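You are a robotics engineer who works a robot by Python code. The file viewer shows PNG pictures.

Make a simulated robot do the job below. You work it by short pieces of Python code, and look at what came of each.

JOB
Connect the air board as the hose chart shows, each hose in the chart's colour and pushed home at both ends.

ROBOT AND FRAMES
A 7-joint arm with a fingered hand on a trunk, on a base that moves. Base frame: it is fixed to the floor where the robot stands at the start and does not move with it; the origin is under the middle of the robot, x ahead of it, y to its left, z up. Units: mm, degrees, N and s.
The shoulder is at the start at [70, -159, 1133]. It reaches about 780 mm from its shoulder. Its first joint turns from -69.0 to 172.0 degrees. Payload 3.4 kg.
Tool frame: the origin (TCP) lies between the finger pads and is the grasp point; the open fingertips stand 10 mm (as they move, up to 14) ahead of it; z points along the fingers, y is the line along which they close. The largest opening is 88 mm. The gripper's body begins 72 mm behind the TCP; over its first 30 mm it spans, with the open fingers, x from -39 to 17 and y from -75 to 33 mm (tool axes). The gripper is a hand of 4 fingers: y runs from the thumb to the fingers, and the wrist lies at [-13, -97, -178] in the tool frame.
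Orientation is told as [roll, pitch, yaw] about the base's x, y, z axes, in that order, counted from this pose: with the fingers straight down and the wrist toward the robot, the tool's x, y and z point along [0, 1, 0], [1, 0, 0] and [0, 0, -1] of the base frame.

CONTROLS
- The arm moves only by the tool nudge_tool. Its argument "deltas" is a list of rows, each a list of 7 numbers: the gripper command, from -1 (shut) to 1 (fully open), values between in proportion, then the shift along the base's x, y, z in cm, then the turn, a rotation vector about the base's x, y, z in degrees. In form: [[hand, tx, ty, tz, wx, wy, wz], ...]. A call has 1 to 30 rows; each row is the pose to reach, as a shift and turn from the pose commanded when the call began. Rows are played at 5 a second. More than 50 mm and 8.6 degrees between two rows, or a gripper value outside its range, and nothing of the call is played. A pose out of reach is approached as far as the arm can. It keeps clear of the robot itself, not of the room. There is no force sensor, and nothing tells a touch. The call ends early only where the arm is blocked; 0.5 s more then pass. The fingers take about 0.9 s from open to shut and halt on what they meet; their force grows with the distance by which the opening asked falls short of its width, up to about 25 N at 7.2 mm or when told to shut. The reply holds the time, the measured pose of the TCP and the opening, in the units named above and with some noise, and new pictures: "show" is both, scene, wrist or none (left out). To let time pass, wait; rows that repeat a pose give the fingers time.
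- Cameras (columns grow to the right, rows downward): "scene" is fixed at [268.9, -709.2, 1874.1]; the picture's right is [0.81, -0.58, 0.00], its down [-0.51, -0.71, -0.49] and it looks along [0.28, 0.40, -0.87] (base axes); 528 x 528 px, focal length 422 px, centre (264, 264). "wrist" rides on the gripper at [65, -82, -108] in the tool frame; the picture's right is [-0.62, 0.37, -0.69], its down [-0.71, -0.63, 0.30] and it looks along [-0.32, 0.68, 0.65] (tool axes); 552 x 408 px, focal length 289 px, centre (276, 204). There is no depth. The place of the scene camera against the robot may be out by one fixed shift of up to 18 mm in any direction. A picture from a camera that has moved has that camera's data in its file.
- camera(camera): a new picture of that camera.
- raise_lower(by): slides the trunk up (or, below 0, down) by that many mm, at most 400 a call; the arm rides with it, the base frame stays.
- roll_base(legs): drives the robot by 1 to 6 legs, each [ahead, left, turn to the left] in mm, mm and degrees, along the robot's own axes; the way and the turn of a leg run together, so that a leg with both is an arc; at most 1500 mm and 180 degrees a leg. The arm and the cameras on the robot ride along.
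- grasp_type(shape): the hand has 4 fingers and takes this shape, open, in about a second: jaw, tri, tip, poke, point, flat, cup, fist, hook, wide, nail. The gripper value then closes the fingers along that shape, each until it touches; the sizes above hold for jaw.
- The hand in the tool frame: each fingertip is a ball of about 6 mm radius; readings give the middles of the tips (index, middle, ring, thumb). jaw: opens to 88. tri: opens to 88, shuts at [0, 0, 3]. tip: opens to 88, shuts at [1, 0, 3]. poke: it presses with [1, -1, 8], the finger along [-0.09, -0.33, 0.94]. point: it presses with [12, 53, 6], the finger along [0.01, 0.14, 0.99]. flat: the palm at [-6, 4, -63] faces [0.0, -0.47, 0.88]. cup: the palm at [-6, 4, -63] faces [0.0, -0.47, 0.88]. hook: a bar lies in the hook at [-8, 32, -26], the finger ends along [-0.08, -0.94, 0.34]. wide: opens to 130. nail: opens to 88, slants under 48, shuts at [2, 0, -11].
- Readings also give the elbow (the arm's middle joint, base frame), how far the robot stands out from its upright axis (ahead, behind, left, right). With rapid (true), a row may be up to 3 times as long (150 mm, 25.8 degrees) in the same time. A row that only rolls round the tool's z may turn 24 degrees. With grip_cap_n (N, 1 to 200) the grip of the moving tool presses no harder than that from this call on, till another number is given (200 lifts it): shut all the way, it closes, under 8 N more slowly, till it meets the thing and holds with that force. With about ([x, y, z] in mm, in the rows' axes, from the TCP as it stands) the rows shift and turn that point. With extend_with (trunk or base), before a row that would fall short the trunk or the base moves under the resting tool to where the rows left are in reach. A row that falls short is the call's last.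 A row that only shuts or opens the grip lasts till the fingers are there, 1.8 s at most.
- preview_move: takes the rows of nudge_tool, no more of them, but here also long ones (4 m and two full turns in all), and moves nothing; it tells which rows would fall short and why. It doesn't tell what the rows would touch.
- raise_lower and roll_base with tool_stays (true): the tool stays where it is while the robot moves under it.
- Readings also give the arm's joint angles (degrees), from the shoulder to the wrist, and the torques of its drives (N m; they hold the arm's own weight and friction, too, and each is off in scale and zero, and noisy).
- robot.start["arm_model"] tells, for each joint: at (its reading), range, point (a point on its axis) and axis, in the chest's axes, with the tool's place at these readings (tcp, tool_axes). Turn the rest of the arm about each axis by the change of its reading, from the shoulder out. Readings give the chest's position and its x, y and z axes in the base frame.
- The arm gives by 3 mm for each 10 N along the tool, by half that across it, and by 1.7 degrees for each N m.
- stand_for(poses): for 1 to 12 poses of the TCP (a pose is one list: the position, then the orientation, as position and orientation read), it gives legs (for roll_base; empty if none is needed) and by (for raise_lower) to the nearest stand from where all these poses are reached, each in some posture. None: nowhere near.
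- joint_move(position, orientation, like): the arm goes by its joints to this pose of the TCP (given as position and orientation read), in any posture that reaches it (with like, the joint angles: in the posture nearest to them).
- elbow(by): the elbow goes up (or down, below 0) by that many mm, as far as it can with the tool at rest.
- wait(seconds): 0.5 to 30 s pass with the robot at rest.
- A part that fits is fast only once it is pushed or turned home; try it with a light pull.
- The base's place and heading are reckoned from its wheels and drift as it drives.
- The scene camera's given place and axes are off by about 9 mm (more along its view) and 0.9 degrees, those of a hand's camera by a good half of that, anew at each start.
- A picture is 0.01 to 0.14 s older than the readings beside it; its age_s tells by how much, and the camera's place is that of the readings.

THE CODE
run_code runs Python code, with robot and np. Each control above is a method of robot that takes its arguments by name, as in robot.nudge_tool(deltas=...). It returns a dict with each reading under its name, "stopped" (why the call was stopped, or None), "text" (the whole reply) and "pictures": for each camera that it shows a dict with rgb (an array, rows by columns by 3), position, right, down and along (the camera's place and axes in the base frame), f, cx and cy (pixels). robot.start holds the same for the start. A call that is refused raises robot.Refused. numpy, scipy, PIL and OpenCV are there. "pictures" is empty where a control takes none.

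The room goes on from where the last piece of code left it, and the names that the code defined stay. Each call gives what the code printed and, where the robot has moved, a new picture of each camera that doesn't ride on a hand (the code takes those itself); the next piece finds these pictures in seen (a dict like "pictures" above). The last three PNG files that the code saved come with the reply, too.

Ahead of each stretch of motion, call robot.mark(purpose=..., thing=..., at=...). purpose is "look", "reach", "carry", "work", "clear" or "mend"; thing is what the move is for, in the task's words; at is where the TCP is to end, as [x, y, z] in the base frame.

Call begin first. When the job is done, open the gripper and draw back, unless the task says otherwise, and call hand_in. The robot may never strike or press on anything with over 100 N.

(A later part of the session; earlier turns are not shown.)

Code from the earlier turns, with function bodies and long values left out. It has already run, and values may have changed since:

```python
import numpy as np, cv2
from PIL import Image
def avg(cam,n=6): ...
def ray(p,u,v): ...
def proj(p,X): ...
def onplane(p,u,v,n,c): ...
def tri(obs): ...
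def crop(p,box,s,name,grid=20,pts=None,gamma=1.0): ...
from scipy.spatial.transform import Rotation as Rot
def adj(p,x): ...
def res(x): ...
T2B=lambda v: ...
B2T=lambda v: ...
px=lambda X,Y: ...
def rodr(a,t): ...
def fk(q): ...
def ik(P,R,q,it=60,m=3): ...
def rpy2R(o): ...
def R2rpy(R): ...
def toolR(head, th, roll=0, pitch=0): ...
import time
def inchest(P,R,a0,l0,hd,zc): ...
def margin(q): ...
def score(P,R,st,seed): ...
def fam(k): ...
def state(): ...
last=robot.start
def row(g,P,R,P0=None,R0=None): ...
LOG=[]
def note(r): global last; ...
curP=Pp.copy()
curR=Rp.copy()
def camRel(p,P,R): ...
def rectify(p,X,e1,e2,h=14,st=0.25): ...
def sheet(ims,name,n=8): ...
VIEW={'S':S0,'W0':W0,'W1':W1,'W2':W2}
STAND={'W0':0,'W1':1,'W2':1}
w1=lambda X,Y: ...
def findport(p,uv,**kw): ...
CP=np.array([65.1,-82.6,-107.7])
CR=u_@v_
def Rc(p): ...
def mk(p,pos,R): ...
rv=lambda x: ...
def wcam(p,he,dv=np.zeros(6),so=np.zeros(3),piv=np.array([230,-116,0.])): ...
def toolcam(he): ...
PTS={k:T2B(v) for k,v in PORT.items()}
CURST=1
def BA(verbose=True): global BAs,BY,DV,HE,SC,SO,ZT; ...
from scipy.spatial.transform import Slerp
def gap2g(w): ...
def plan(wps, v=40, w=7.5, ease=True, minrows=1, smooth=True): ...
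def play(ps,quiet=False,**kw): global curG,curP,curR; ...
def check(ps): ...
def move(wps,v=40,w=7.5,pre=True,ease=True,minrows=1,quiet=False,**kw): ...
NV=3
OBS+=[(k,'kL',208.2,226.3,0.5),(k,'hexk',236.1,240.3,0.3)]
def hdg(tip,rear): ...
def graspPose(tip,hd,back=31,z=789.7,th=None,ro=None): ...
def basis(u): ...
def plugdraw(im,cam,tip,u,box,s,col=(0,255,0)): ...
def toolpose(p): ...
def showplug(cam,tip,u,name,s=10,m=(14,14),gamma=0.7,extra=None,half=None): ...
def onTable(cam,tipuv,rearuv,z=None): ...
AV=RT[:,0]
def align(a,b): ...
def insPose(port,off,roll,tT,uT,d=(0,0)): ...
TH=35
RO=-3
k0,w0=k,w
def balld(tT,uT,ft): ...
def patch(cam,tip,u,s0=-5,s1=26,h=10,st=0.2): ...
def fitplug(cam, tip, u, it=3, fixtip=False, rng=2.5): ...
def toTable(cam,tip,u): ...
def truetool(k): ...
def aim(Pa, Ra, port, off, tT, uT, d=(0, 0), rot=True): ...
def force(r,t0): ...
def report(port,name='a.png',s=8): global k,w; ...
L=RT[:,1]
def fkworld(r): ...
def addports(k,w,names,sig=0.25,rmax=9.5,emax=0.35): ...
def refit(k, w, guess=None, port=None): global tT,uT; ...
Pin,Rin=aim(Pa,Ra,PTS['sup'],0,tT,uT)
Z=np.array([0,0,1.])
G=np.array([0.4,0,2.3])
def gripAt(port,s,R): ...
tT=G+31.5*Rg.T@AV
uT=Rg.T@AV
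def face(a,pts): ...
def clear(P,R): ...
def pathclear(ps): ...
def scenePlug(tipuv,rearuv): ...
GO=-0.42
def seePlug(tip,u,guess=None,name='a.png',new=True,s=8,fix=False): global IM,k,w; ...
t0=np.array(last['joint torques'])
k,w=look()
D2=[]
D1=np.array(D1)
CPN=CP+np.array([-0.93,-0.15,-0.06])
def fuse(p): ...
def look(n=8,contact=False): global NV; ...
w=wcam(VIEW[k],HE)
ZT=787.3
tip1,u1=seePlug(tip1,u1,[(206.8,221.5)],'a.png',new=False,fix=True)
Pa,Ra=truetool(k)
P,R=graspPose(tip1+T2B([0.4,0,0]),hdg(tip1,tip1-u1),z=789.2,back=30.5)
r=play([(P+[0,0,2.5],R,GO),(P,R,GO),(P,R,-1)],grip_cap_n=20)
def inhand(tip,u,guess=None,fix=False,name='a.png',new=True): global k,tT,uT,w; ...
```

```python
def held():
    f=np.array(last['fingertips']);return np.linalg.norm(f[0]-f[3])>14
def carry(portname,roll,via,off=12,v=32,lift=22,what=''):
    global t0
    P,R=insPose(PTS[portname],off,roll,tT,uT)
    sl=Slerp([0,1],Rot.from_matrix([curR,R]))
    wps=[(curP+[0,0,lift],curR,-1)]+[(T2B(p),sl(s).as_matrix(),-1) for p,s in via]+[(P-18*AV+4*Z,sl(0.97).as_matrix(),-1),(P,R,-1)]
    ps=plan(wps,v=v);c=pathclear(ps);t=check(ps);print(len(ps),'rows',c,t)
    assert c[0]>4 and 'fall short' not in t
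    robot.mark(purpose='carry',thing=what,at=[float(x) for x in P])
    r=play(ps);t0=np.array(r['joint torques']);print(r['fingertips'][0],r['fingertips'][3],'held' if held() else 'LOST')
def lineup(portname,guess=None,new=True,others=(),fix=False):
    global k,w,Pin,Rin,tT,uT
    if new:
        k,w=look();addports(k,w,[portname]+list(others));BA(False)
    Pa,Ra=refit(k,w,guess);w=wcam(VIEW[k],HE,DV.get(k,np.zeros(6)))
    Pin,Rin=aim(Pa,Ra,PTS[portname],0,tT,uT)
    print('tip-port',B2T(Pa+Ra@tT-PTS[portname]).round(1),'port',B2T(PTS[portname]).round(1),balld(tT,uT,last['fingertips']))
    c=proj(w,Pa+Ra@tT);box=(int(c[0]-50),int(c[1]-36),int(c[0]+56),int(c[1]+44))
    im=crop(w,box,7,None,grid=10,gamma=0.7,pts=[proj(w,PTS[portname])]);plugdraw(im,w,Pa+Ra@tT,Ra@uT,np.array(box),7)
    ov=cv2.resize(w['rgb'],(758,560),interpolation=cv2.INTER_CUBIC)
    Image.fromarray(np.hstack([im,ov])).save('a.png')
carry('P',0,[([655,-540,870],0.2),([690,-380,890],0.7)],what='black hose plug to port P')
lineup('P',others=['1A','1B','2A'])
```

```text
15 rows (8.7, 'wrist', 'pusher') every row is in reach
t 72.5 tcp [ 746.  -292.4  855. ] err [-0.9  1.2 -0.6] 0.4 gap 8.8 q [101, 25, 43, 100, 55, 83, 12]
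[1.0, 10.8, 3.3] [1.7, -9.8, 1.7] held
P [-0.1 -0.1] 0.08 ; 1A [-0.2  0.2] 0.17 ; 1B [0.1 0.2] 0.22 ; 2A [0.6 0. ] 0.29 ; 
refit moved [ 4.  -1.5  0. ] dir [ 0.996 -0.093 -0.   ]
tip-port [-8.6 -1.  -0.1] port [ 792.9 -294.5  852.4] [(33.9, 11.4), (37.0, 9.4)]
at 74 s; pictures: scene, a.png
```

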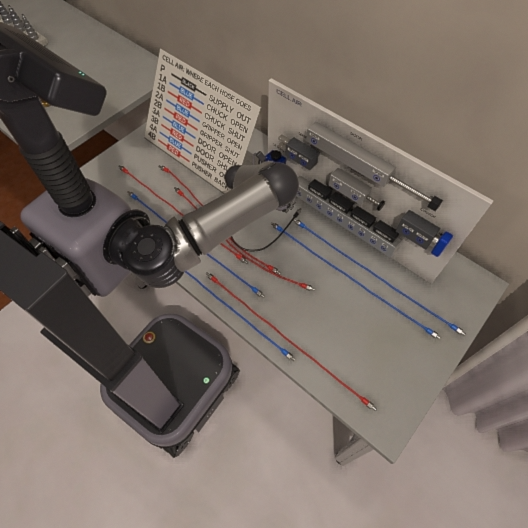

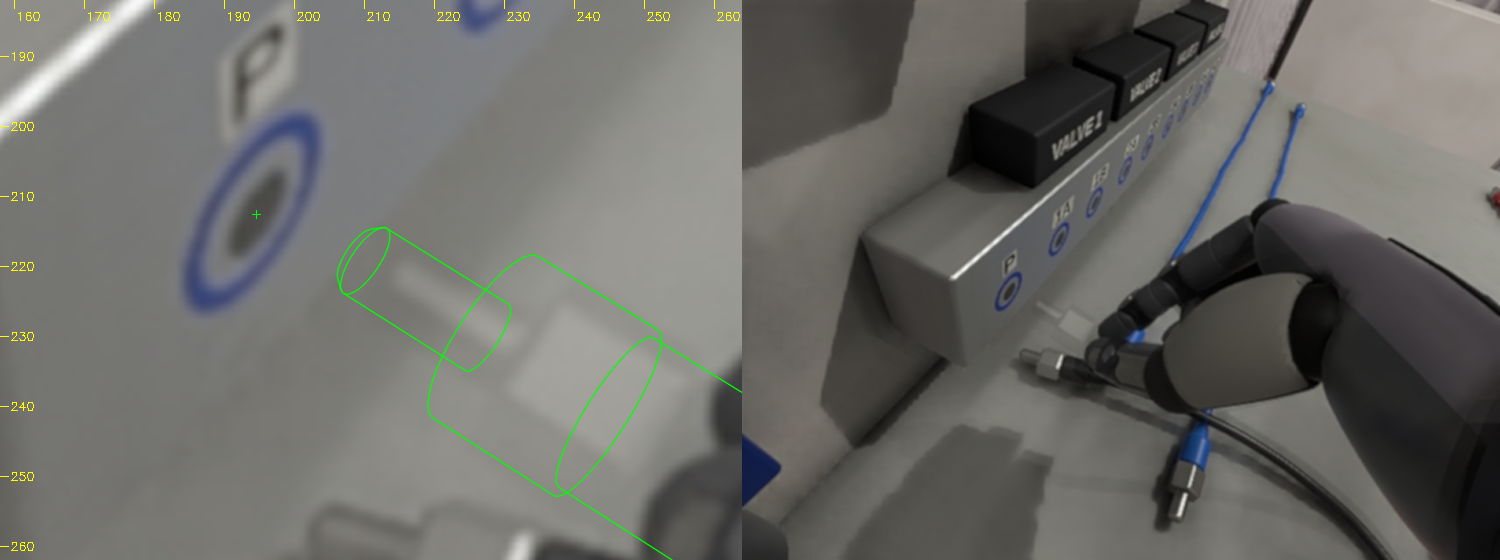

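```python
print(LOG[-1])
r=note(robot.wait(seconds=0.5));print(r['fingertips'],r['finger_gap'])
kprev=k;k,w=look()
crop(w,(170,180,400,400),5,'a.png',grid=20,gamma=0.7)
crop(wcam(VIEW[kprev],HE),(195,195,305,285),8,'c.png',grid=10,gamma=0.7)
Sa=avg('scene',10);Sc=dict(SC);Sc['rgb']=Sa['rgb'];crop(Sc,(200,170,350,310),7,'b.png',gamma=0.8,grid=10)
```

```text
{'clock': 72.5, 'position': [796.4, -88.0, 855.0], 'orientation': [35.2, -0.2, -72.5], 'joint angles': [100.8, 25.0, 43.1, 100.1, 54.8, 82.6, 12.0], 'chest position': [228.5, -114.4, 1162.2], 'chest axes': [[0.9391, 0.3437, -0.0008], [-0.3437, 0.9391, 0.001], [0.0011, -0.0006, 1.0]], 'fingertips': [[1.0, 10.8, 3.3], [-6.2, -1.5, -50.4], [-21.3, -3.6, -55.0], [1.7, -9.8, 1.7]], 'finger_gap': 8.8, 'joint torques': [12.69, 0.38, 3.61, -0.9, -0.35, 0.42, 0.0]}
[[3.8, 3.2, 3.3], [-6.5, -2.8, -41.8], [-20.4, -6.0, -47.4], [-1.6, -0.6, 1.3]] 0.0
at 74 s; pictures: scene, a.png, c.png, b.png
```

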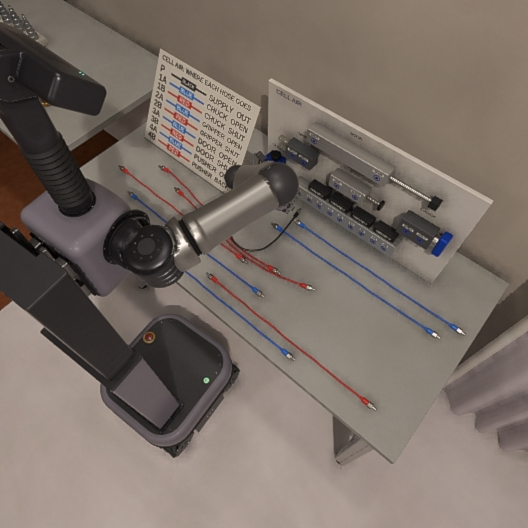

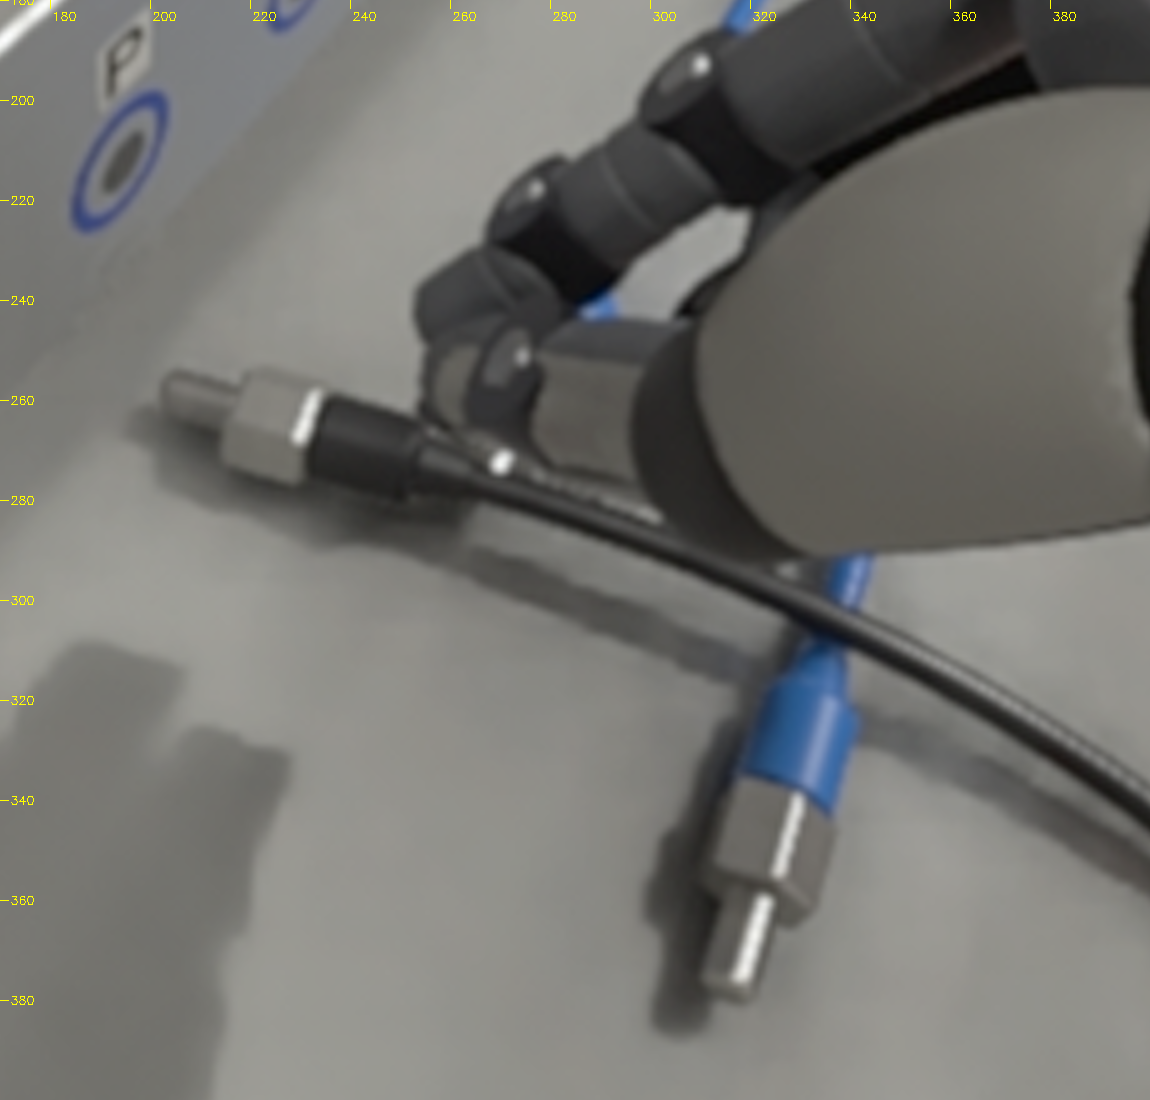

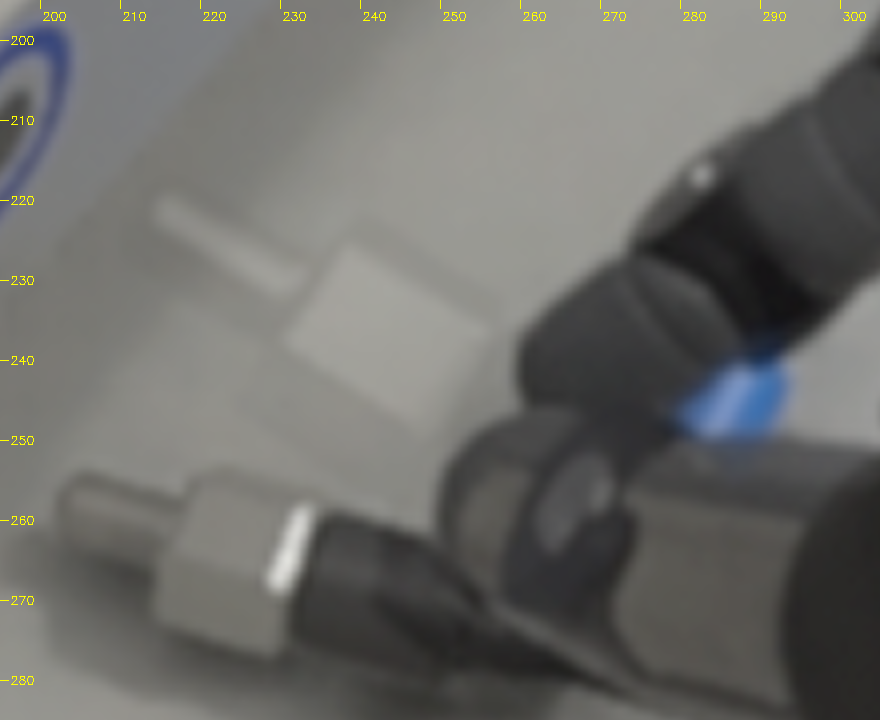

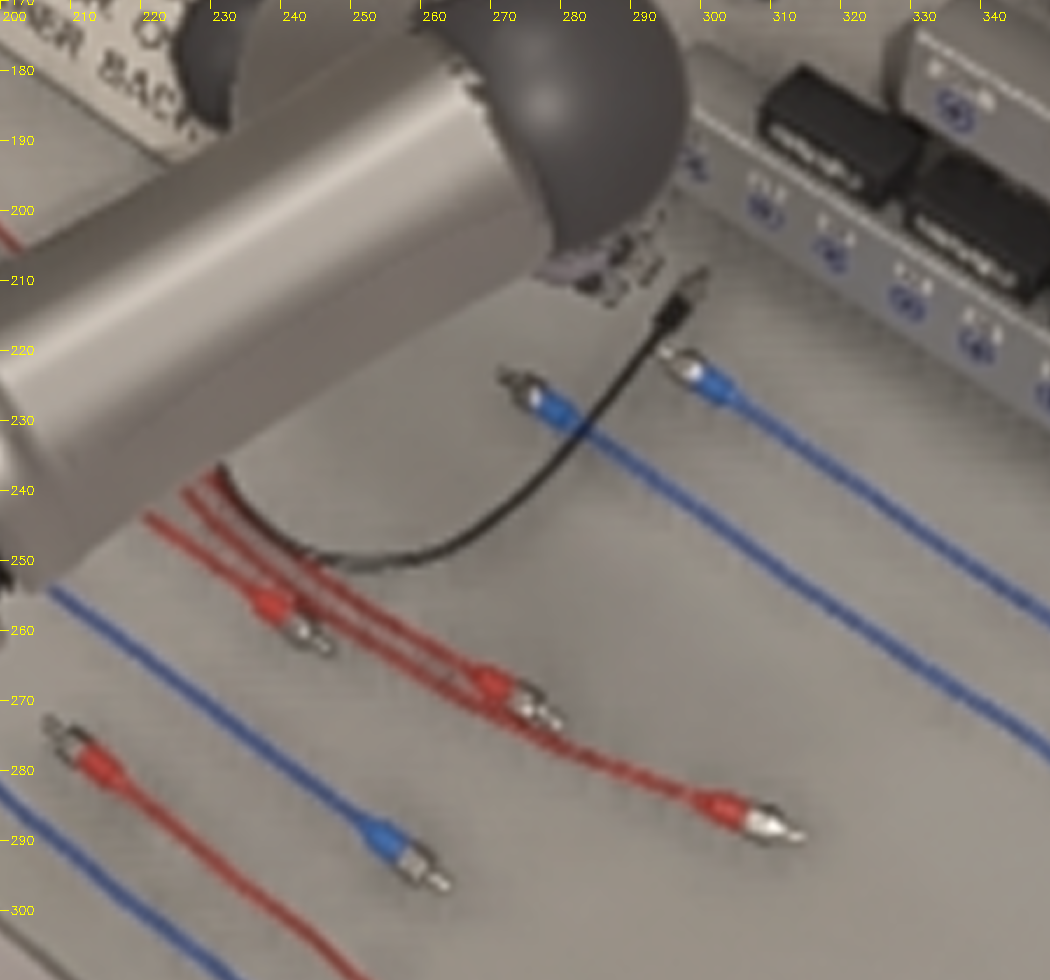

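```python
tip,u=seePlug(tip1,u1,[(203.5,257.8),(265,275)],'a.png',new=False,fix=True)
print('b4L',B2T(PTS['b4L']).round(1),'b3L',B2T(PTS['b3L']).round(1), B2T(onplane(w,315,378,[0,0,1],ZT)).round(1))
for s_ in (27,31):
    P,R=graspPose(tip,hdg(tip,tip-u),z=789,back=s_);print(s_,B2T(P).round(1),B2T(P+R@[0.5,20,3]).round(1),B2T(P+R@[0.5,-19,2]).round(1),clear(P,R))
print(B2T(onTable(SC,(300.5,208.7),(290.5,220))[0]))
```

```text
plug [ 793.4 -307.   787.8] 15.6 moved [134.7 333.3   0.5]
b4L [ 745.8 -316.3  787.8] b3L [ 689.5 -270.2  787.7] [ 690.5 -272.5  787.8]
27 [ 765.6 -314.3  789. ] [ 773.1 -333.1  787.9] [ 762.  -295.7  786.7] (30.0, 'knuck', 'manifold')
31 [ 761.8 -315.4  789. ] [ 769.2 -334.2  787.9] [ 758.2 -296.8  786.7] (33.2, 'knuck', 'manifold')
[ 792.59641176 -306.58909335  787.78019814]
at 74 s; pictures: a.png
```

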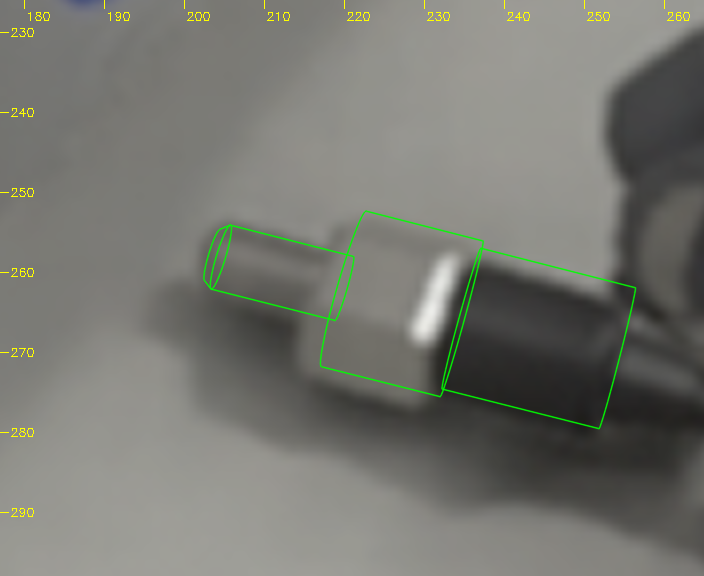

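```python
kA,wA=k,w
P,R=graspPose(tip,hdg(tip,tip-u),z=789,back=31)
robot.mark(purpose='mend',thing='dropped black plug: pick up again',at=[float(x) for x in P])
r=move([(P+[0,0,40],R,GO),(P+[0,0,18],R,GO)],v=20);print(r['fingertips'])
k,w=look()
i1=showplug(w,tip,u,None,s=9,half=(44,36))
i0=crop(wA,(190,240,278,312),9,None,grid=10,gamma=0.6)
Image.fromarray(np.hstack([i0,i1])).save('a.png')
```

```text
t 75.4 tcp [ 762.4 -314.6  806.6] err [ 0.6  0.9 -0.4] 0.2 gap 25.9 q [97, 26, 36, 97, 40, 72, 10]
[[0.1, 18.5, 3.0], [-7.2, -2.9, -40.1], [-20.7, -6.1, -46.6], [0.5, -18.9, 2.3]]
at 75 s; pictures: scene, a.png
```

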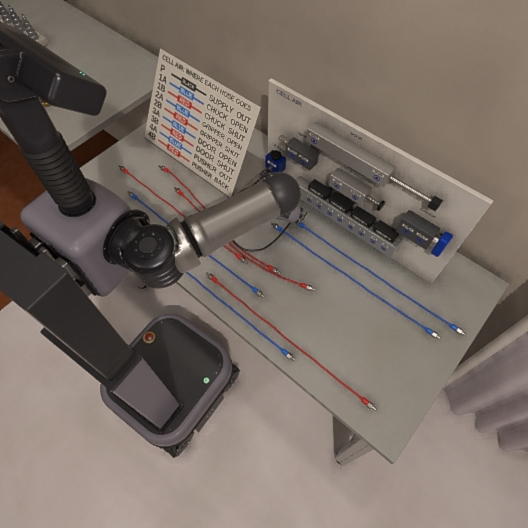

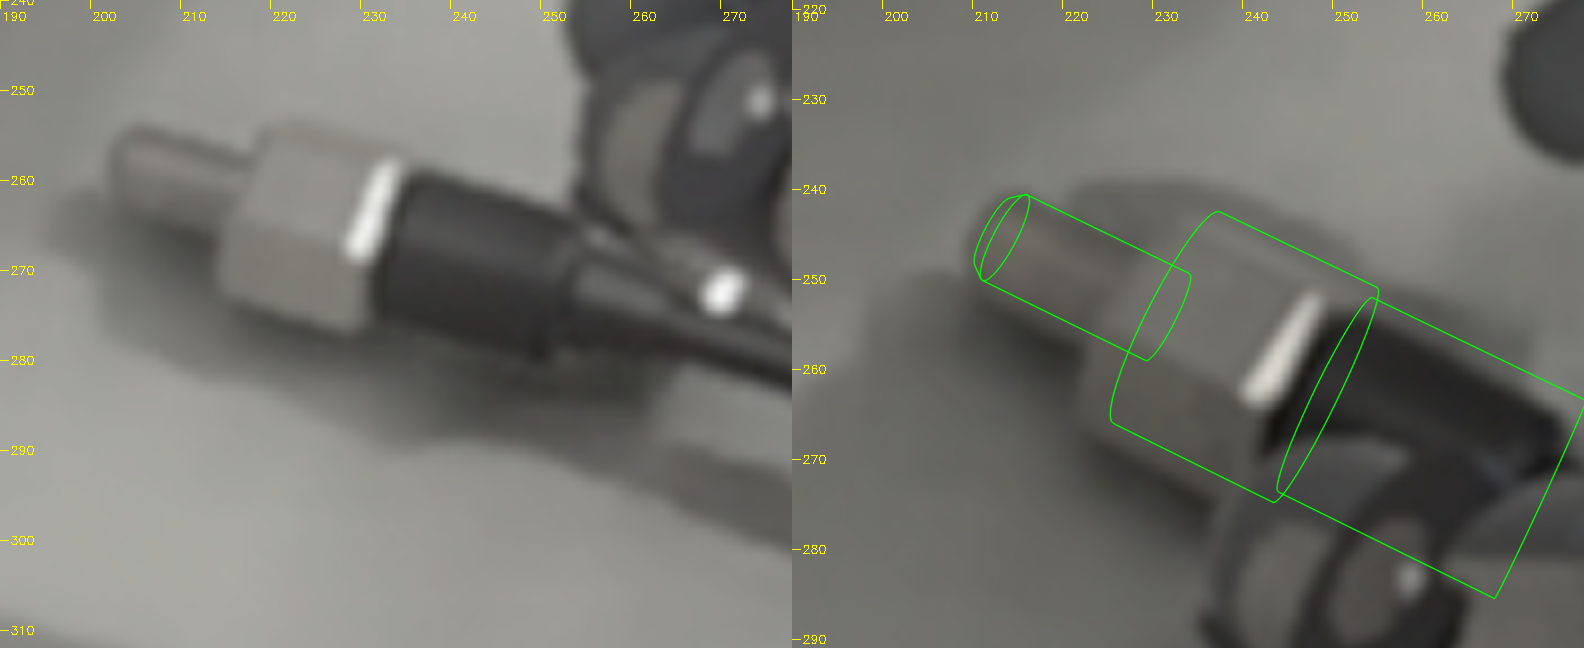

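```python
def pitched(cam,tipuv,rearuv,pitch,z12=787.5):
    zt_=z12+12.5*np.sin(np.radians(pitch));A=onplane(cam,*tipuv,[0,0,1],zt_);B=A
    for i in range(5): B=onplane(cam,*rearuv,[0,0,1],zt_-np.linalg.norm(A-B)*np.sin(np.radians(pitch)))
    return A,(A-B)/np.linalg.norm(A-B)
tip,u=pitched(w,(212,245.4),(270.5,275),-8);print(B2T(tip).round(1),B2T(u).round(3))
tA,uA=pitched(wA,(203.5,258.3),(252.5,271.5),-8);print(B2T(tA).round(1),B2T(uA).round(3))
i0=showplug(w,tip,u,None,s=8,half=(44,36))
hd=hdg(tip,tip-u);R=toolR(hd,TH,RO);Gw=tip-31*u;P=Gw-R@G+[0,0,-0.5];print(B2T(P))
r=play([(P+[0,0,6],R,GO),(P,R,GO),(P,R,-1)],grip_cap_n=8);print(r['fingertips'],r['finger_gap'])
k,w=look(4,contact=True)
i1=showplug(w,tip,u,None,s=8,half=(44,36))
Image.fromarray(np.hstack([i0,i1])).save('a.png')
Pa,Ra=truetool(k);print(B2T(Pa-curP).round(1),balld(Ra.T@(tip-Pa),Ra.T@u,last['fingertips']))
```

```text
[ 794.1 -307.7  785.8] [ 0.977  0.16  -0.139]
[ 793.8 -307.7  785.8] [ 0.975  0.171 -0.139]
[ 762.19832248 -312.82205202  791.2270506 ]
t 77.8 tcp [ 760.3 -311.9  790.8] err [-1.9  0.9 -0.4] 0.2 gap 9.1 q [93, 23, 38, 91, 45, 74, 11]
[[0.7, 9.6, 3.6], [-6.9, -3.1, -45.5], [-21.0, -5.5, -51.7], [0.3, -11.9, 1.9]] 9.1
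[-1.6  0.2 -0.3] [(31.4, 9.2), (32.7, 12.5)]
at 78 s; pictures: scene, a.png
```

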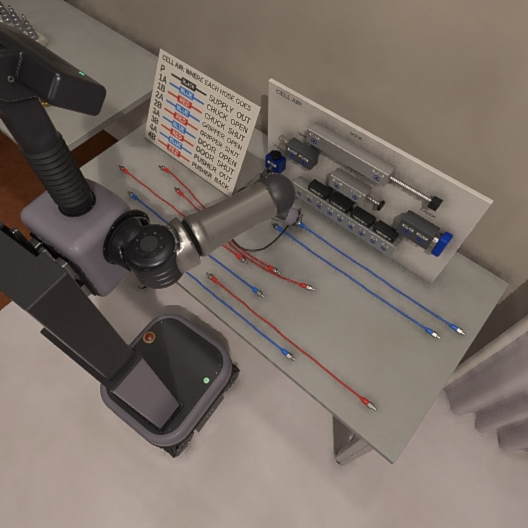

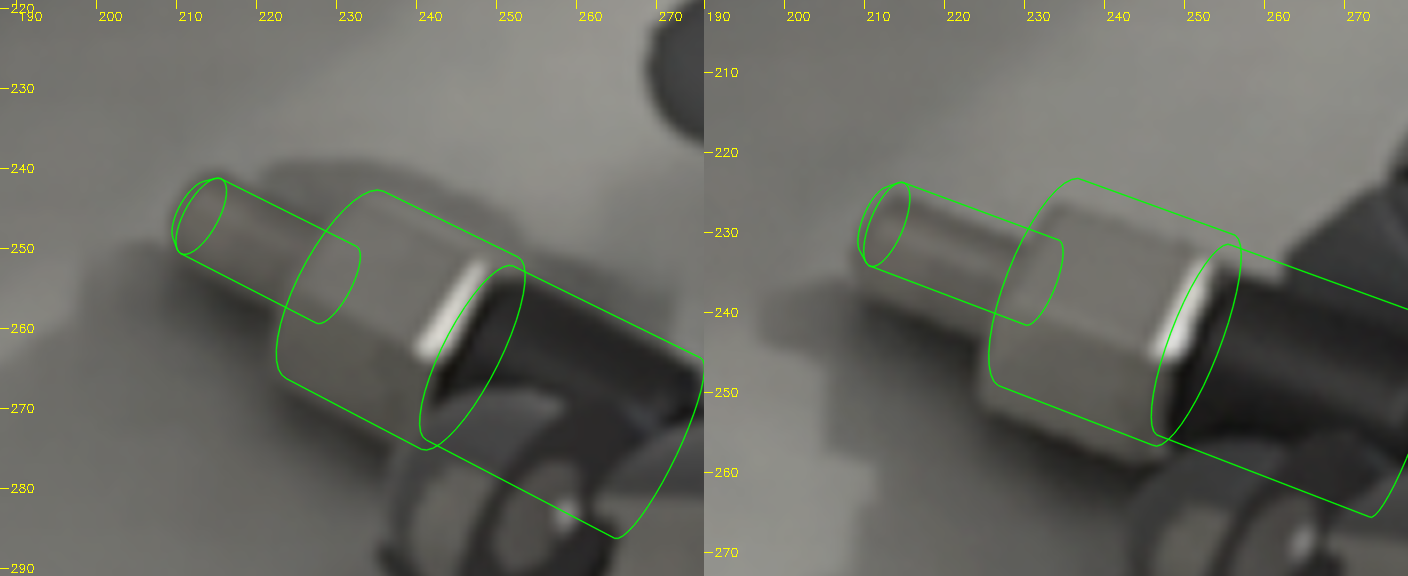

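```python
tp,uu=pitched(w,(211.3,231.5),(268,252.3),-8);tp,uu=fitplug(w,tp,uu,fixtip=True);tp,uu=pitched(w,proj(w,tp),proj(w,tp-25*uu),-8)
tT=Ra.T@(tp-Pa);uT=Ra.T@uu;print(tT.round(1),uT.round(3),balld(tT,uT,last['fingertips']))
def look(n=8,contact=False,pic=None):
    global NV
    p=avg('wrist',n) if pic is None else dict(pic)
    k='W%d'%NV;NV+=1;VIEW[k]=p;STAND[k]=CURST;p['cmd']=(curP.copy(),curR.copy());p['read']=dict(LOG[-1]);p['name']=k;p['contact']=contact;fuse(p)
    return k,wcam(p,HE)
P,R=insPose(PTS['P'],9,0,tT,uT)
robot.mark(purpose='carry',thing='black hose plug to port P',at=[float(x) for x in P])
sl=Slerp([0,1],Rot.from_matrix([curR,R]))
ps=plan([(curP+T2B([-8,1,10]),curR,-1),(curP+T2B([-15,8,35]),sl(0.5).as_matrix(),-1),(P,R,-1)],v=18);print(len(ps),pathclear(ps))
r=play(ps);t0=np.array(r['joint torques']);print(r['fingertips'])
k,w=look(4);addports(k,w,['P','1A','1B']);BA(False)
lineup('P',new=False)
```

```text
[24.  -1.5 23.1] [ 0.73  -0.05   0.681] [(30.9, 9.7), (31.2, 12.0)]
5 (37.3, 'knuck', 'manifold')
t 79.3 tcp [ 750.7 -294.5  853.5] err [ 0.1 -0.1  0.6] 0.2 gap 9.0 q [97, 24, 44, 98, 51, 87, 22]
[[0.7, 9.6, 3.6], [-7.0, -3.1, -46.0], [-21.0, -5.5, -51.7], [0.3, -11.9, 1.9]]
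P [-0.3 -0.6] 0.08 ; 1A [-0.2 -0.5] 0.15 ; 1B [-0.1 -0.6] 0.25 ; 
refit moved [ 2.2 -2.5  0. ] dir [ 0.995 -0.103  0.001]
tip-port [-6.7 -2.2 -0.2] port [ 792.9 -294.5  852.5] [(32.2, 10.5), (34.8, 11.0)]
at 79 s; pictures: scene, a.png
```

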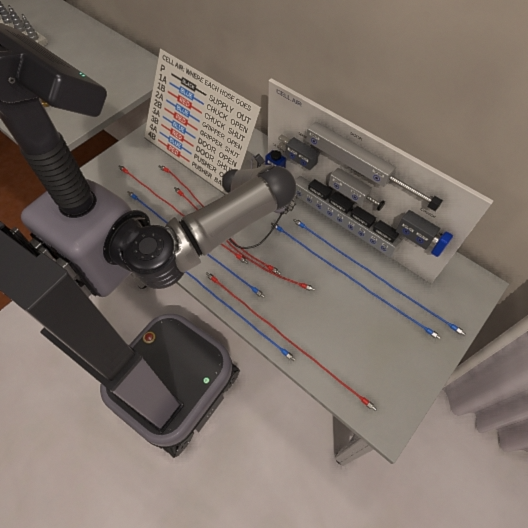

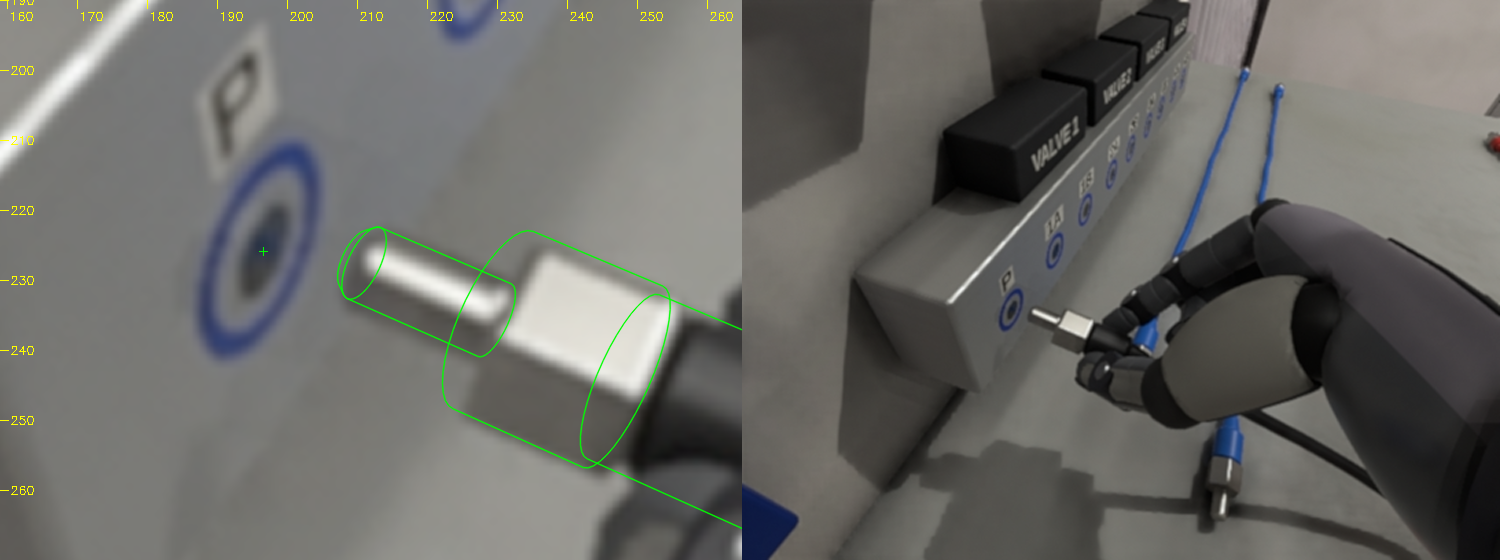

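```python
GEO=dict(Rh=7.55,s0=12.2,s1=23.5,c=0.55,rs=3.05,rv=6.6)
def rendplug(cam,tip,u,phi,box,geo,SS=4):
    x0,y0,x1,y1=box;lab=np.zeros(((y1-y0)*SS,(x1-x0)*SS),np.uint8)
    v=cam['position']-(tip-18*u);e1=v-(v@u)*u;e1/=np.linalg.norm(e1);e2=np.cross(u,e1)
    def pt(s,r,a): return tip-np.multiply.outer(s,u)+np.multiply.outer(r*np.cos(a),e1)+np.multiply.outer(r*np.sin(a),e2)
    def poly(X,l,hull=False):
        q=np.round(((proj(cam,X)-[x0,y0])*SS-0.5)*16).astype(np.int32)
        cv2.fillConvexPoly(lab,cv2.convexHull(q) if hull else q,int(l),cv2.LINE_8,4)
    A=np.array
    # background patches
    l=1
    for sg in (-1,1):
        for sa,sb in ((-6,1),(1,7),(7,13),(13,19),(19,32)):
            poly(pt(A([sa,sb,sb,sa]),A([0,0,14,14]),np.full(4,sg*np.pi/2)),l);l+=1
    def cyl(sa,sb,r,n,l0,ch=0):
        ed=np.arcsin(np.linspace(-1,1,n+1))
        for i in range(n):
            a=np.linspace(ed[i],ed[i+1],3);poly(np.r_[pt(np.full(3,sa),np.full(3,r),a),pt(np.full(3,sb),np.full(3,r),a)],l0+i,True)
    aa=np.linspace(0,2*np.pi,16,endpoint=False);Rh,s0,s1,c=geo['Rh'],geo['s0'],geo['s1'],geo['c']
    def stem():
        poly(np.r_[pt(np.zeros(16),np.full(16,geo['rs']-0.6),aa),pt(np.full(16,0.7),np.full(16,geo['rs']),aa)],11,True)
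        cyl(1.2,s0,geo['rs'],7,12);
    def hexa():
        an=phi+np.arange(-3,3)*np.pi/3
        poly(np.r_[pt(np.full(6,s0),np.full(6,Rh-c),an),pt(np.full(6,s1),np.full(6,Rh-c),an),pt(np.full(6,s0+c),np.full(6,Rh),an),pt(np.full(6,s1-c),np.full(6,Rh),an)],19,True)
        for i in range(6):
            a0,a1=an[i],an[i]+np.pi/3
            if np.cos(a0+np.pi/6)<0.04: continue
            a=A([a0,a1,a1,a0]);l=20+4*i
            poly(pt(A([s0+c,s0+c,s1-c,s1-c]),np.full(4,Rh),a),l)
            poly(pt(A([s0,s0,s0+c,s0+c]),A([Rh-c,Rh-c,Rh,Rh]),a),l+1)
            poly(pt(A([s1-c,s1-c,s1,s1]),A([Rh,Rh,Rh-c,Rh-c]),a),l+2)
        for i in range(6):
            if np.cos(an[i])>0.25: poly(pt(A([s0+c,s0+c,s1-c,s1-c]),np.full(4,Rh-0.1),an[i]+A([-.07,.07,.07,-.07])),23+4*i)
    def sleeve():
        poly(np.r_[pt(np.full(16,s1),np.full(16,geo['rv']),aa),pt(np.full(16,s1+9),np.full(16,geo['rv']),aa)],45,True);cyl(s1+0.9,s1+9,geo['rv'],5,46)
    poly(np.r_[pt(np.full(16,0.7),np.full(16,geo['rs']),aa),pt(np.full(16,s0),np.full(16,geo['rs']),aa)],11,True)
    if v@u<12: stem();hexa();sleeve()
    else: sleeve();hexa();stem()
    return lab
def plugres(cam,g,mask,tip,u,phi,box,geo,wt=None,SS=4,ret=False):
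    lab=rendplug(cam,tip,u,phi,box,geo,SS);H,Wd=g.shape
    idx=(np.arange(H*SS)[:,None]//SS*Wd+np.arange(Wd*SS)[None]//SS)*51+lab
    B=(np.bincount(idx.ravel(),minlength=H*Wd*51).reshape(H,Wd,51)/SS**2).astype(np.float32)
    B=cv2.GaussianBlur(B,(0,0),0.75);Bm=B[mask].astype(float);y=g[mask];w_=np.ones(len(y)) if wt is None else wt
    Aw=Bm*w_[:,None];mu=y.mean();co=np.linalg.solve(Aw.T@Aw+0.05*np.eye(51),Aw.T@((y-mu)*w_))
    if ret: return B@co+mu
    return (Bm@co+mu-y)
def fit5(cam,tip,u,geo=GEO,smax=25.5,phis=(0.1,0.45,0.8),name=None,sigdir=15,avoid=None):
    Q0_=tip-18*u;v=Q0_-cam['position'];v/=np.linalg.norm(v);n=np.cross(u,v);n/=np.linalg.norm(n);m=np.cross(v,n);d=np.cross(n,u)
    q=proj(cam,[tip+4*u+7*n,tip+4*u-7*n,tip-28*u+11*n,tip-28*u-11*n]);box=(int(q[:,0].min())-2,int(q[:,1].min())-2,int(q[:,0].max())+3,int(q[:,1].max())+3)
    g=np.sqrt(cam['rgb'][box[1]:box[3],box[0]:box[2]].astype(float).mean(2))*10
    def pose(x):
        uu=u+np.tan(np.radians(x[2]))*n+np.tan(np.radians(x[3]))*d;uu/=np.linalg.norm(uu);Q=Q0_+x[0]*m+x[1]*n
        return Q+18*uu,uu
    def mkmask(t_,u_):
        M=np.zeros(g.shape,np.uint8);pl=[(-2,4.8),(10,4.8),(10,9.3),(22,9.3),(smax,5),(smax,-5),(22,-9.3),(10,-9.3),(10,-4.8),(-2,-4.8)]
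        cv2.fillPoly(M,[np.round(proj(cam,[t_-s*u_+t*n for s,t in pl])-box[:2]-0.5).astype(np.int32)],1)
        if avoid is not None:
            for X,rad in avoid:
                c=proj(cam,X)-box[:2];cv2.circle(M,(int(c[0]),int(c[1])),int(rad*cam['f']/np.linalg.norm(X-cam['position'])),0,-1)
        return M>0
    h=np.array([.15,.15,.7,1.5,.03]);best=None
    def solve(x,its):
        for it in range(its):
            mask=mkmask(*pose(x));f=lambda z,wt=None:plugres(cam,g,mask,*pose(z),z[4],box,geo,wt)
            r0=f(x);wt=1/np.sqrt(1+(r0/8)**2);r0=f(x,wt)
            J=np.array([(f(x+h*e,wt)-f(x-h*e,wt))/2 for e in np.eye(5)]).T*wt[:,None]
            pr=np.diag([0,0,0,(30*h[3]/sigdir)**2,0])
            st=-np.linalg.solve(J.T@J+pr+1e-3*np.diag(np.diag(J.T@J))+1e-6*np.eye(5),J.T@(r0*wt)+pr@(x/h))*h
            st=np.clip(st*1.3,-5*h,5*h);x=x+st
            if np.all(abs(st)<0.25*h): break
        r0=f(x);return np.mean(np.log1p((r0/8)**2)),x,mask
    cs=[solve(np.array([0,0,0,0,p]),4) for p in phis];cs.sort(key=lambda c:c[0]);c,x,mask=solve(cs[0][1],10)
    t_,u_=pose(x)
    mod=plugres(cam,g,mask,t_,u_,x[4],box,geo,ret=True);vis=np.hstack([g,np.where(mask,mod,g*0.6)])
    global FIM
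    FIM=cv2.resize(np.clip(vis*1.6,0,255).astype(np.uint8),None,fx=5,fy=5,interpolation=cv2.INTER_CUBIC)
    if name: Image.fromarray(FIM).save(name)
    return t_,u_,c,x
def pad(ims):
    W_=max(i.shape[1] for i in ims);return np.vstack([np.pad(i,((0,0),(0,W_-i.shape[1]))+((0,0),)*(i.ndim-2)) for i in ims])
tests=[];ims=[]
for kk,tuv,ruv in [(k0,(209.8,235.5),(249,254.3)),('W4',(208.2,226.3),(272.5,259)),('W6',(211.7,220.7),(275.5,257)),('W39',(206.8,221.5),(246,240.7))]:
    cam=wcam(VIEW[kk],HE);t_,u_=onTable(cam,tuv,ruv);tt=time.time()
    t2,u2,c,x=fit5(cam,t_,u_);print(kk,round(c,3),x.round(2),B2T(u2).round(3),round(time.time()-tt,1));ims.append(FIM)
Image.fromarray(pad(ims)).save('a.png')
```

```text
W12 0.305 [-0.06 -0.31  0.87 -1.85  0.72] [-0.05   0.999  0.018] 0.8
W4 0.219 [ 0.28  0.16 -1.32  2.35  0.53] [ 0.028  0.999 -0.022] 0.8
W6 0.173 [ 0.17 -0.06  0.69  0.12  0.53] [-0.032  0.999 -0.008] 1.3
W39 0.171 [ 0.13  0.02 -0.41 -0.08  0.63] [ 0.092 -0.996  0.005] 0.7
at 79 s; pictures: a.png
```

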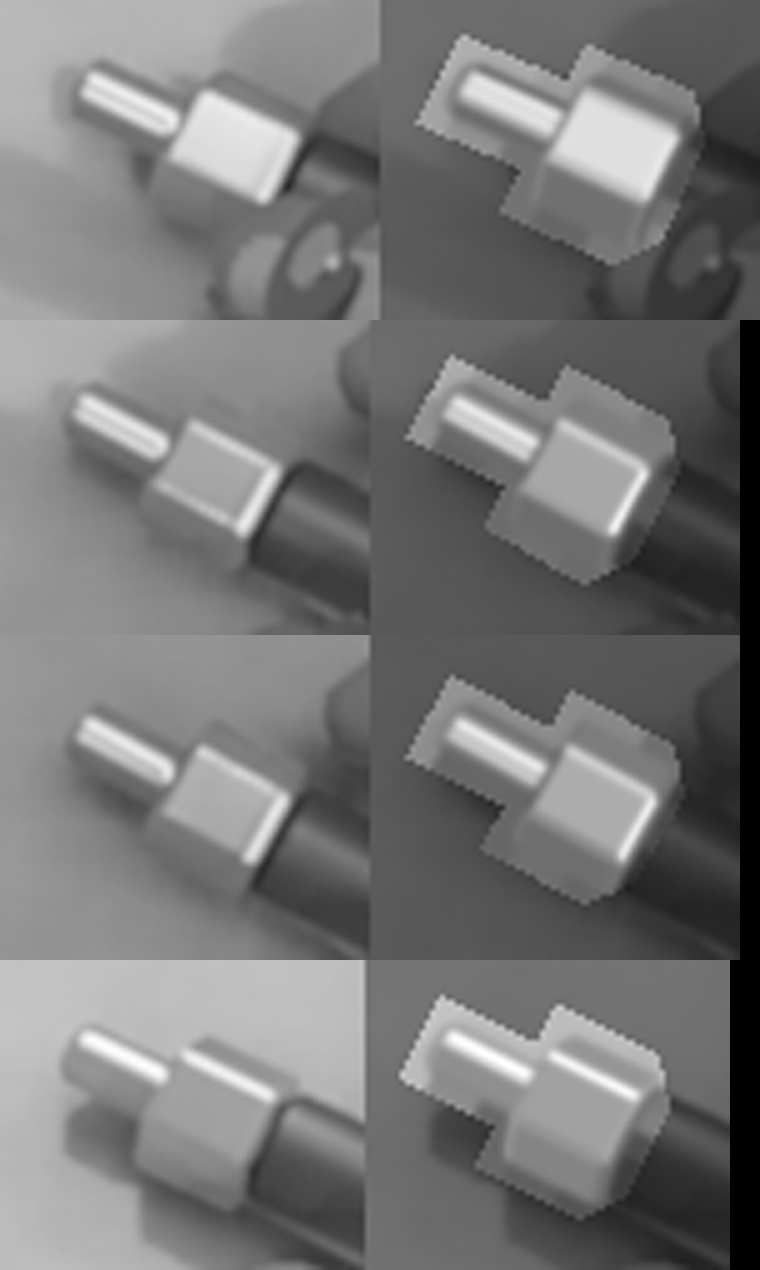

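```python
TS=[]
for kk,tuv,ruv in [(k0,(209.8,235.5),(249,254.3)),('W4',(208.2,226.3),(272.5,259)),('W6',(211.7,220.7),(275.5,257)),('W39',(206.8,221.5),(246,240.7)),('W40',(214,224.5),(253,244.5))]:
    cam=wcam(VIEW[kk],HE);t_,u_=onTable(cam,tuv,ruv);t2,u2,c,x=fit5(cam,t_,u_,sigdir=0.3);TS.append((cam,*toTable(cam,t2,u2),x[4]))
def tot(geo): return np.mean([fit5(cam,t_,u_,geo,phis=(ph,),sigdir=0.1)[2] for cam,t_,u_,ph in TS])
b=tot(GEO);print(b)
for rep in range(2):
  for key,st in [('Rh',0.2),('s0',0.25),('s1',0.25),('c',0.2),('rs',0.1)]:
    for sg in (1,-1):
        g2=dict(GEO);g2[key]+=sg*st;c=tot(g2)
        if c<b: GEO.update(g2);b=c;break
print(GEO,b)
for cam,t_,u_,ph in TS:
    out=[]
    for dp in (-10,0,10):
        Q=t_-18*u_;v=Q-cam['position'];n=np.cross(u_,v);n/=np.linalg.norm(n);uu=rv(n*dp)@u_
        t2,u2,c,x=fit5(cam,Q+18*uu,uu);out.append((round(float(np.degrees(np.arcsin(u2[2]))),1),round(float(c),3)))
    print(out)
Pa,Ra=truetool(k);w=wcam(VIEW[k],HE,DV[k])
for dp in (0,10,20):
    t_=Pa+Ra@tT-1*AV;u_=Ra@uT;Q=t_-18*u_;v=Q-w['position'];n=np.cross(u_,v);n/=np.linalg.norm(n);uu=rv(-n*dp)@u_
    t2,u2,c,x=fit5(w,Q+18*uu,uu,name='a.png');print(B2T(uu).round(2),B2T(u2).round(3),round(c,3),x.round(2))
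```

```text
0.21340583727326753
{'Rh': 7.55, 's0': 12.45, 's1': 23.75, 'c': 0.55, 'rs': 3.05, 'rv': 6.6} 0.2048223842879635
[(-0.2, 0.257), (-0.2, 0.29), (-0.3, 0.242)]
[(-1.7, 0.222), (-2.4, 0.222), (-2.8, 0.221)]
[(5.7, 0.177), (-1.4, 0.163), (-1.8, 0.165)]
[(-0.7, 0.169), (-1.3, 0.17), (-1.4, 0.171)]
[(1.2, 0.203), (0.8, 0.203), (0.5, 0.21)]
[ 0.99 -0.1   0.  ] [0.983 0.024 0.183] 0.144 [ -0.63   0.24   0.19 -12.72   0.83]
[ 0.99 -0.    0.15] [0.981 0.034 0.193] 0.143 [-0.61  0.19  0.3  -3.54  0.83]
[0.95 0.09 0.29] [0.979 0.039 0.201] 0.142 [-0.58  0.21  0.3   5.93  0.83]
at 79 s; pictures: a.png
```

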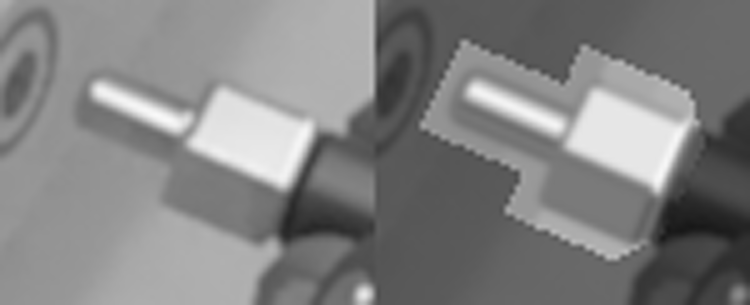

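```python
def measure(k,guess=None,phis=(0.1,0.45,0.8),verbose=True):
    # plug pose in the hand from the picture; depth from the plug lying midway between the two tips
    global tT,uT
    Pa,Ra=truetool(k);w=wcam(VIEW[k],HE,DV.get(k,np.zeros(6)));t_=Pa+Ra@tT;u_=Ra@uT
    f=np.array(VIEW[k]['read']['fingertips']);b0,b1=Pa+Ra@f[0],Pa+Ra@f[3];M=(b0+b1)/2;yv=Ra[:,1]
    if guess is not None:
        o,d=ray(w,*guess);t2=o+d*np.linalg.norm(t_-o);g_=t_-31*u_;u_=(t2-g_)/np.linalg.norm(t2-g_);t_=t2
    for it in range(2):
        t_,u_,c,x=fit5(w,t_,u_,GEO,phis=phis if it==0 else (x[4],))
        s=(t_-M)@u_;Gp=t_-s*u_;Q=t_-18*u_;v=Q-w['position'];v/=np.linalg.norm(v)
        t_=t_+v*((M-Gp)@yv)/(v@yv)
    tT=Ra.T@(t_-Pa);uT=Ra.T@u_;s=(t_-M)@u_;off=Ra.T@(t_-s*u_-M);hgt=off@np.cross(uT,[0,1,0])*-1
    if verbose: print('fit',round(c,2),'dir',B2T(u_).round(3),'s',round(s,1),'axis above tips',round(hgt,1),'lean',round(np.degrees(np.arctan2(uT[2],uT[0])),1),'tips',f[0],f[3])
    return Pa,Ra,w
def lineup(portname,guess=None,new=True,others=(),n=4,show=True):
    global k,w,Pin,Rin
    if new:
        k,w=look(n);addports(k,w,[portname]+list(others))
        if any(o[0]==k for o in OBS): BA(False)
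    Pa,Ra,w=measure(k,guess)
    Pin,Rin=aim(Pa,Ra,PTS[portname],0,tT,uT)
    print('tip-port',B2T(Pa+Ra@tT-PTS[portname]).round(1),'port',B2T(PTS[portname]).round(1))
    c=proj(w,Pa+Ra@tT);box=(int(c[0]-44),int(c[1]-32),int(c[0]+56),int(c[1]+42))
    im=crop(w,box,5,None,grid=10,gamma=0.7,pts=[proj(w,PTS[portname])]);plugdraw(im,w,Pa+Ra@tT,Ra@uT,np.array(box),5)
    ov=cv2.resize(w['rgb'],(500,370),interpolation=cv2.INTER_AREA)
    if show: Image.fromarray(np.hstack([im,ov])).save('a.png')
Pa,Ra=truetool(k);uT=Ra.T@u2;tT=Ra.T@(t2-Pa)
lineup('P',new=False)
robot.mark(purpose='work',thing='push the black plug into port P',at=[float(x) for x in Pin+12*AV])
r=move([(Pin-4*AV,Rin,-1)],w=4,pre=False,grip_cap_n=13);t0=np.array(r['joint torques'])
lineup('P',others=['1A','1B'])
```

```text
fit 0.16 dir [0.988 0.009 0.157] s 31.0 axis above tips 1.4 lean 34.1 tips [0.7 9.6 3.6] [  0.3 -11.9   1.9]
tip-port [-9.6  1.8  4.9] port [ 792.9 -294.5  852.5]
t 80.5 tcp [ 755.6 -296.   851.3] err [-0.3 -0.  -1.9] 0.2 gap 8.3 q [98, 24, 46, 94, 59, 85, 10]
P [ 0.1 -0.4] 0.25 ; 1A [-0.1 -0.2] 0.3 ; 1B [-0.3 -0.2] 0.38 skip; 
fit 0.17 dir [ 0.997 -0.013  0.073] s 31.6 axis above tips -0.0 lean 29.9 tips [ 1.  11.1  2.9] [  0.6 -11.1   3.1]
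tip-port [-3.1 -1.8  0.2] port [ 792.9 -294.6  852.5]
at 80 s; pictures: scene, a.png
```

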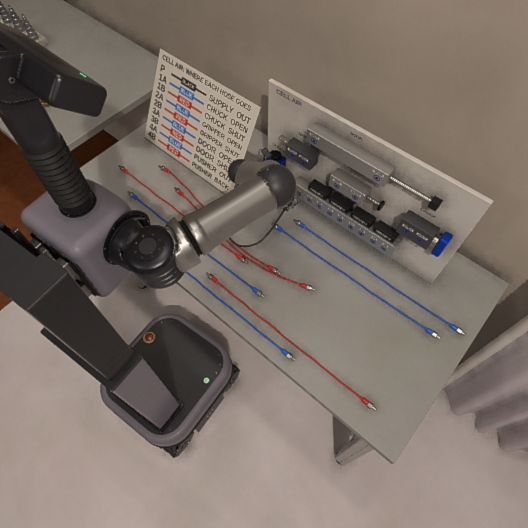

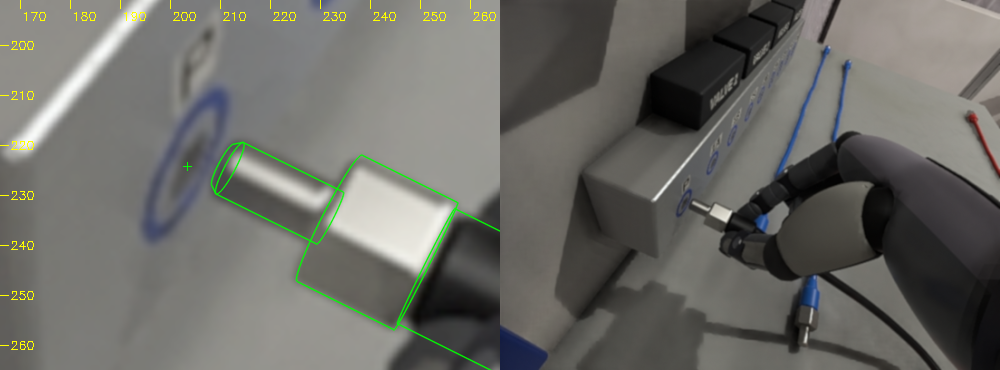

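```python
def enter(portname,d=(0,0)):
    global Pin,Rin
    Pa,Ra=truetool(k)
    P0,R0=aim(Pa,Ra,PTS[portname],0,tT,uT,d,rot=False);Pin,Rin=aim(Pa,Ra,PTS[portname],0,tT,uT,d)
    gap=-(Pa+Ra@tT-PTS[portname])@AV
    sl=Slerp([0,1],Rot.from_matrix([R0,Rin]));mix=lambda s,x:(P0+(Pin-P0)*s+x*AV,sl(s).as_matrix(),-1)
    ps=([mix(0,-4.5)] if gap>7 else [])+[mix(0,-1.5),mix(0,1.5),mix(0.5,4),mix(1,6.5)]
    return play(ps,quiet=True,grip_cap_n=16)
def status(portname,name='a.png'):
    global k,w,IM
    k,w=look(4,contact=True);Pa,Ra=truetool(k);F=force(last,t0);f=np.array(last['fingertips'])
    print('defl',B2T(Pa-curP).round(1),'F',F.round(1),'tips',f[0],f[3],'sep',round(np.linalg.norm(f[0]-f[3]),1),'tip-port',B2T(Pa+Ra@tT-PTS[portname]).round(1))
    c=proj(w,PTS[portname]);IM=crop(w,(int(c[0]-26),int(c[1]-24),int(c[0]+50),int(c[1]+38)),7,name,grid=10,gamma=0.65)
    return F
def push(d0,d1,c=(0,0),amp=0.8,step=2.0):
    n=max(2,int(np.ceil((d1-d0)/step)));cc=c[0]*L+c[1]*Z
    ps=[(Pin+(d0+(d1-d0)*(i+1)/n)*AV+cc+amp*(np.cos(np.pi/2*i)*L+np.sin(np.pi/2*i)*Z),Rin,-1) for i in range(n)]+[(Pin+d1*AV+cc,Rin,-1)]
    return play(ps,quiet=True,grip_cap_n=200)
enter('P');F=status('P',None);i0=IM
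Image.fromarray(i0).save('a.png')
```

```text
defl [-1.4  0.6 -1.4] F [1.3 0.9 1.3] tips [1.  7.2 2.2] [-0.9 -8.8  2.5] sep 16.1 tip-port [ 5.   0.4 -0.7]
at 82 s; pictures: scene, a.png
```

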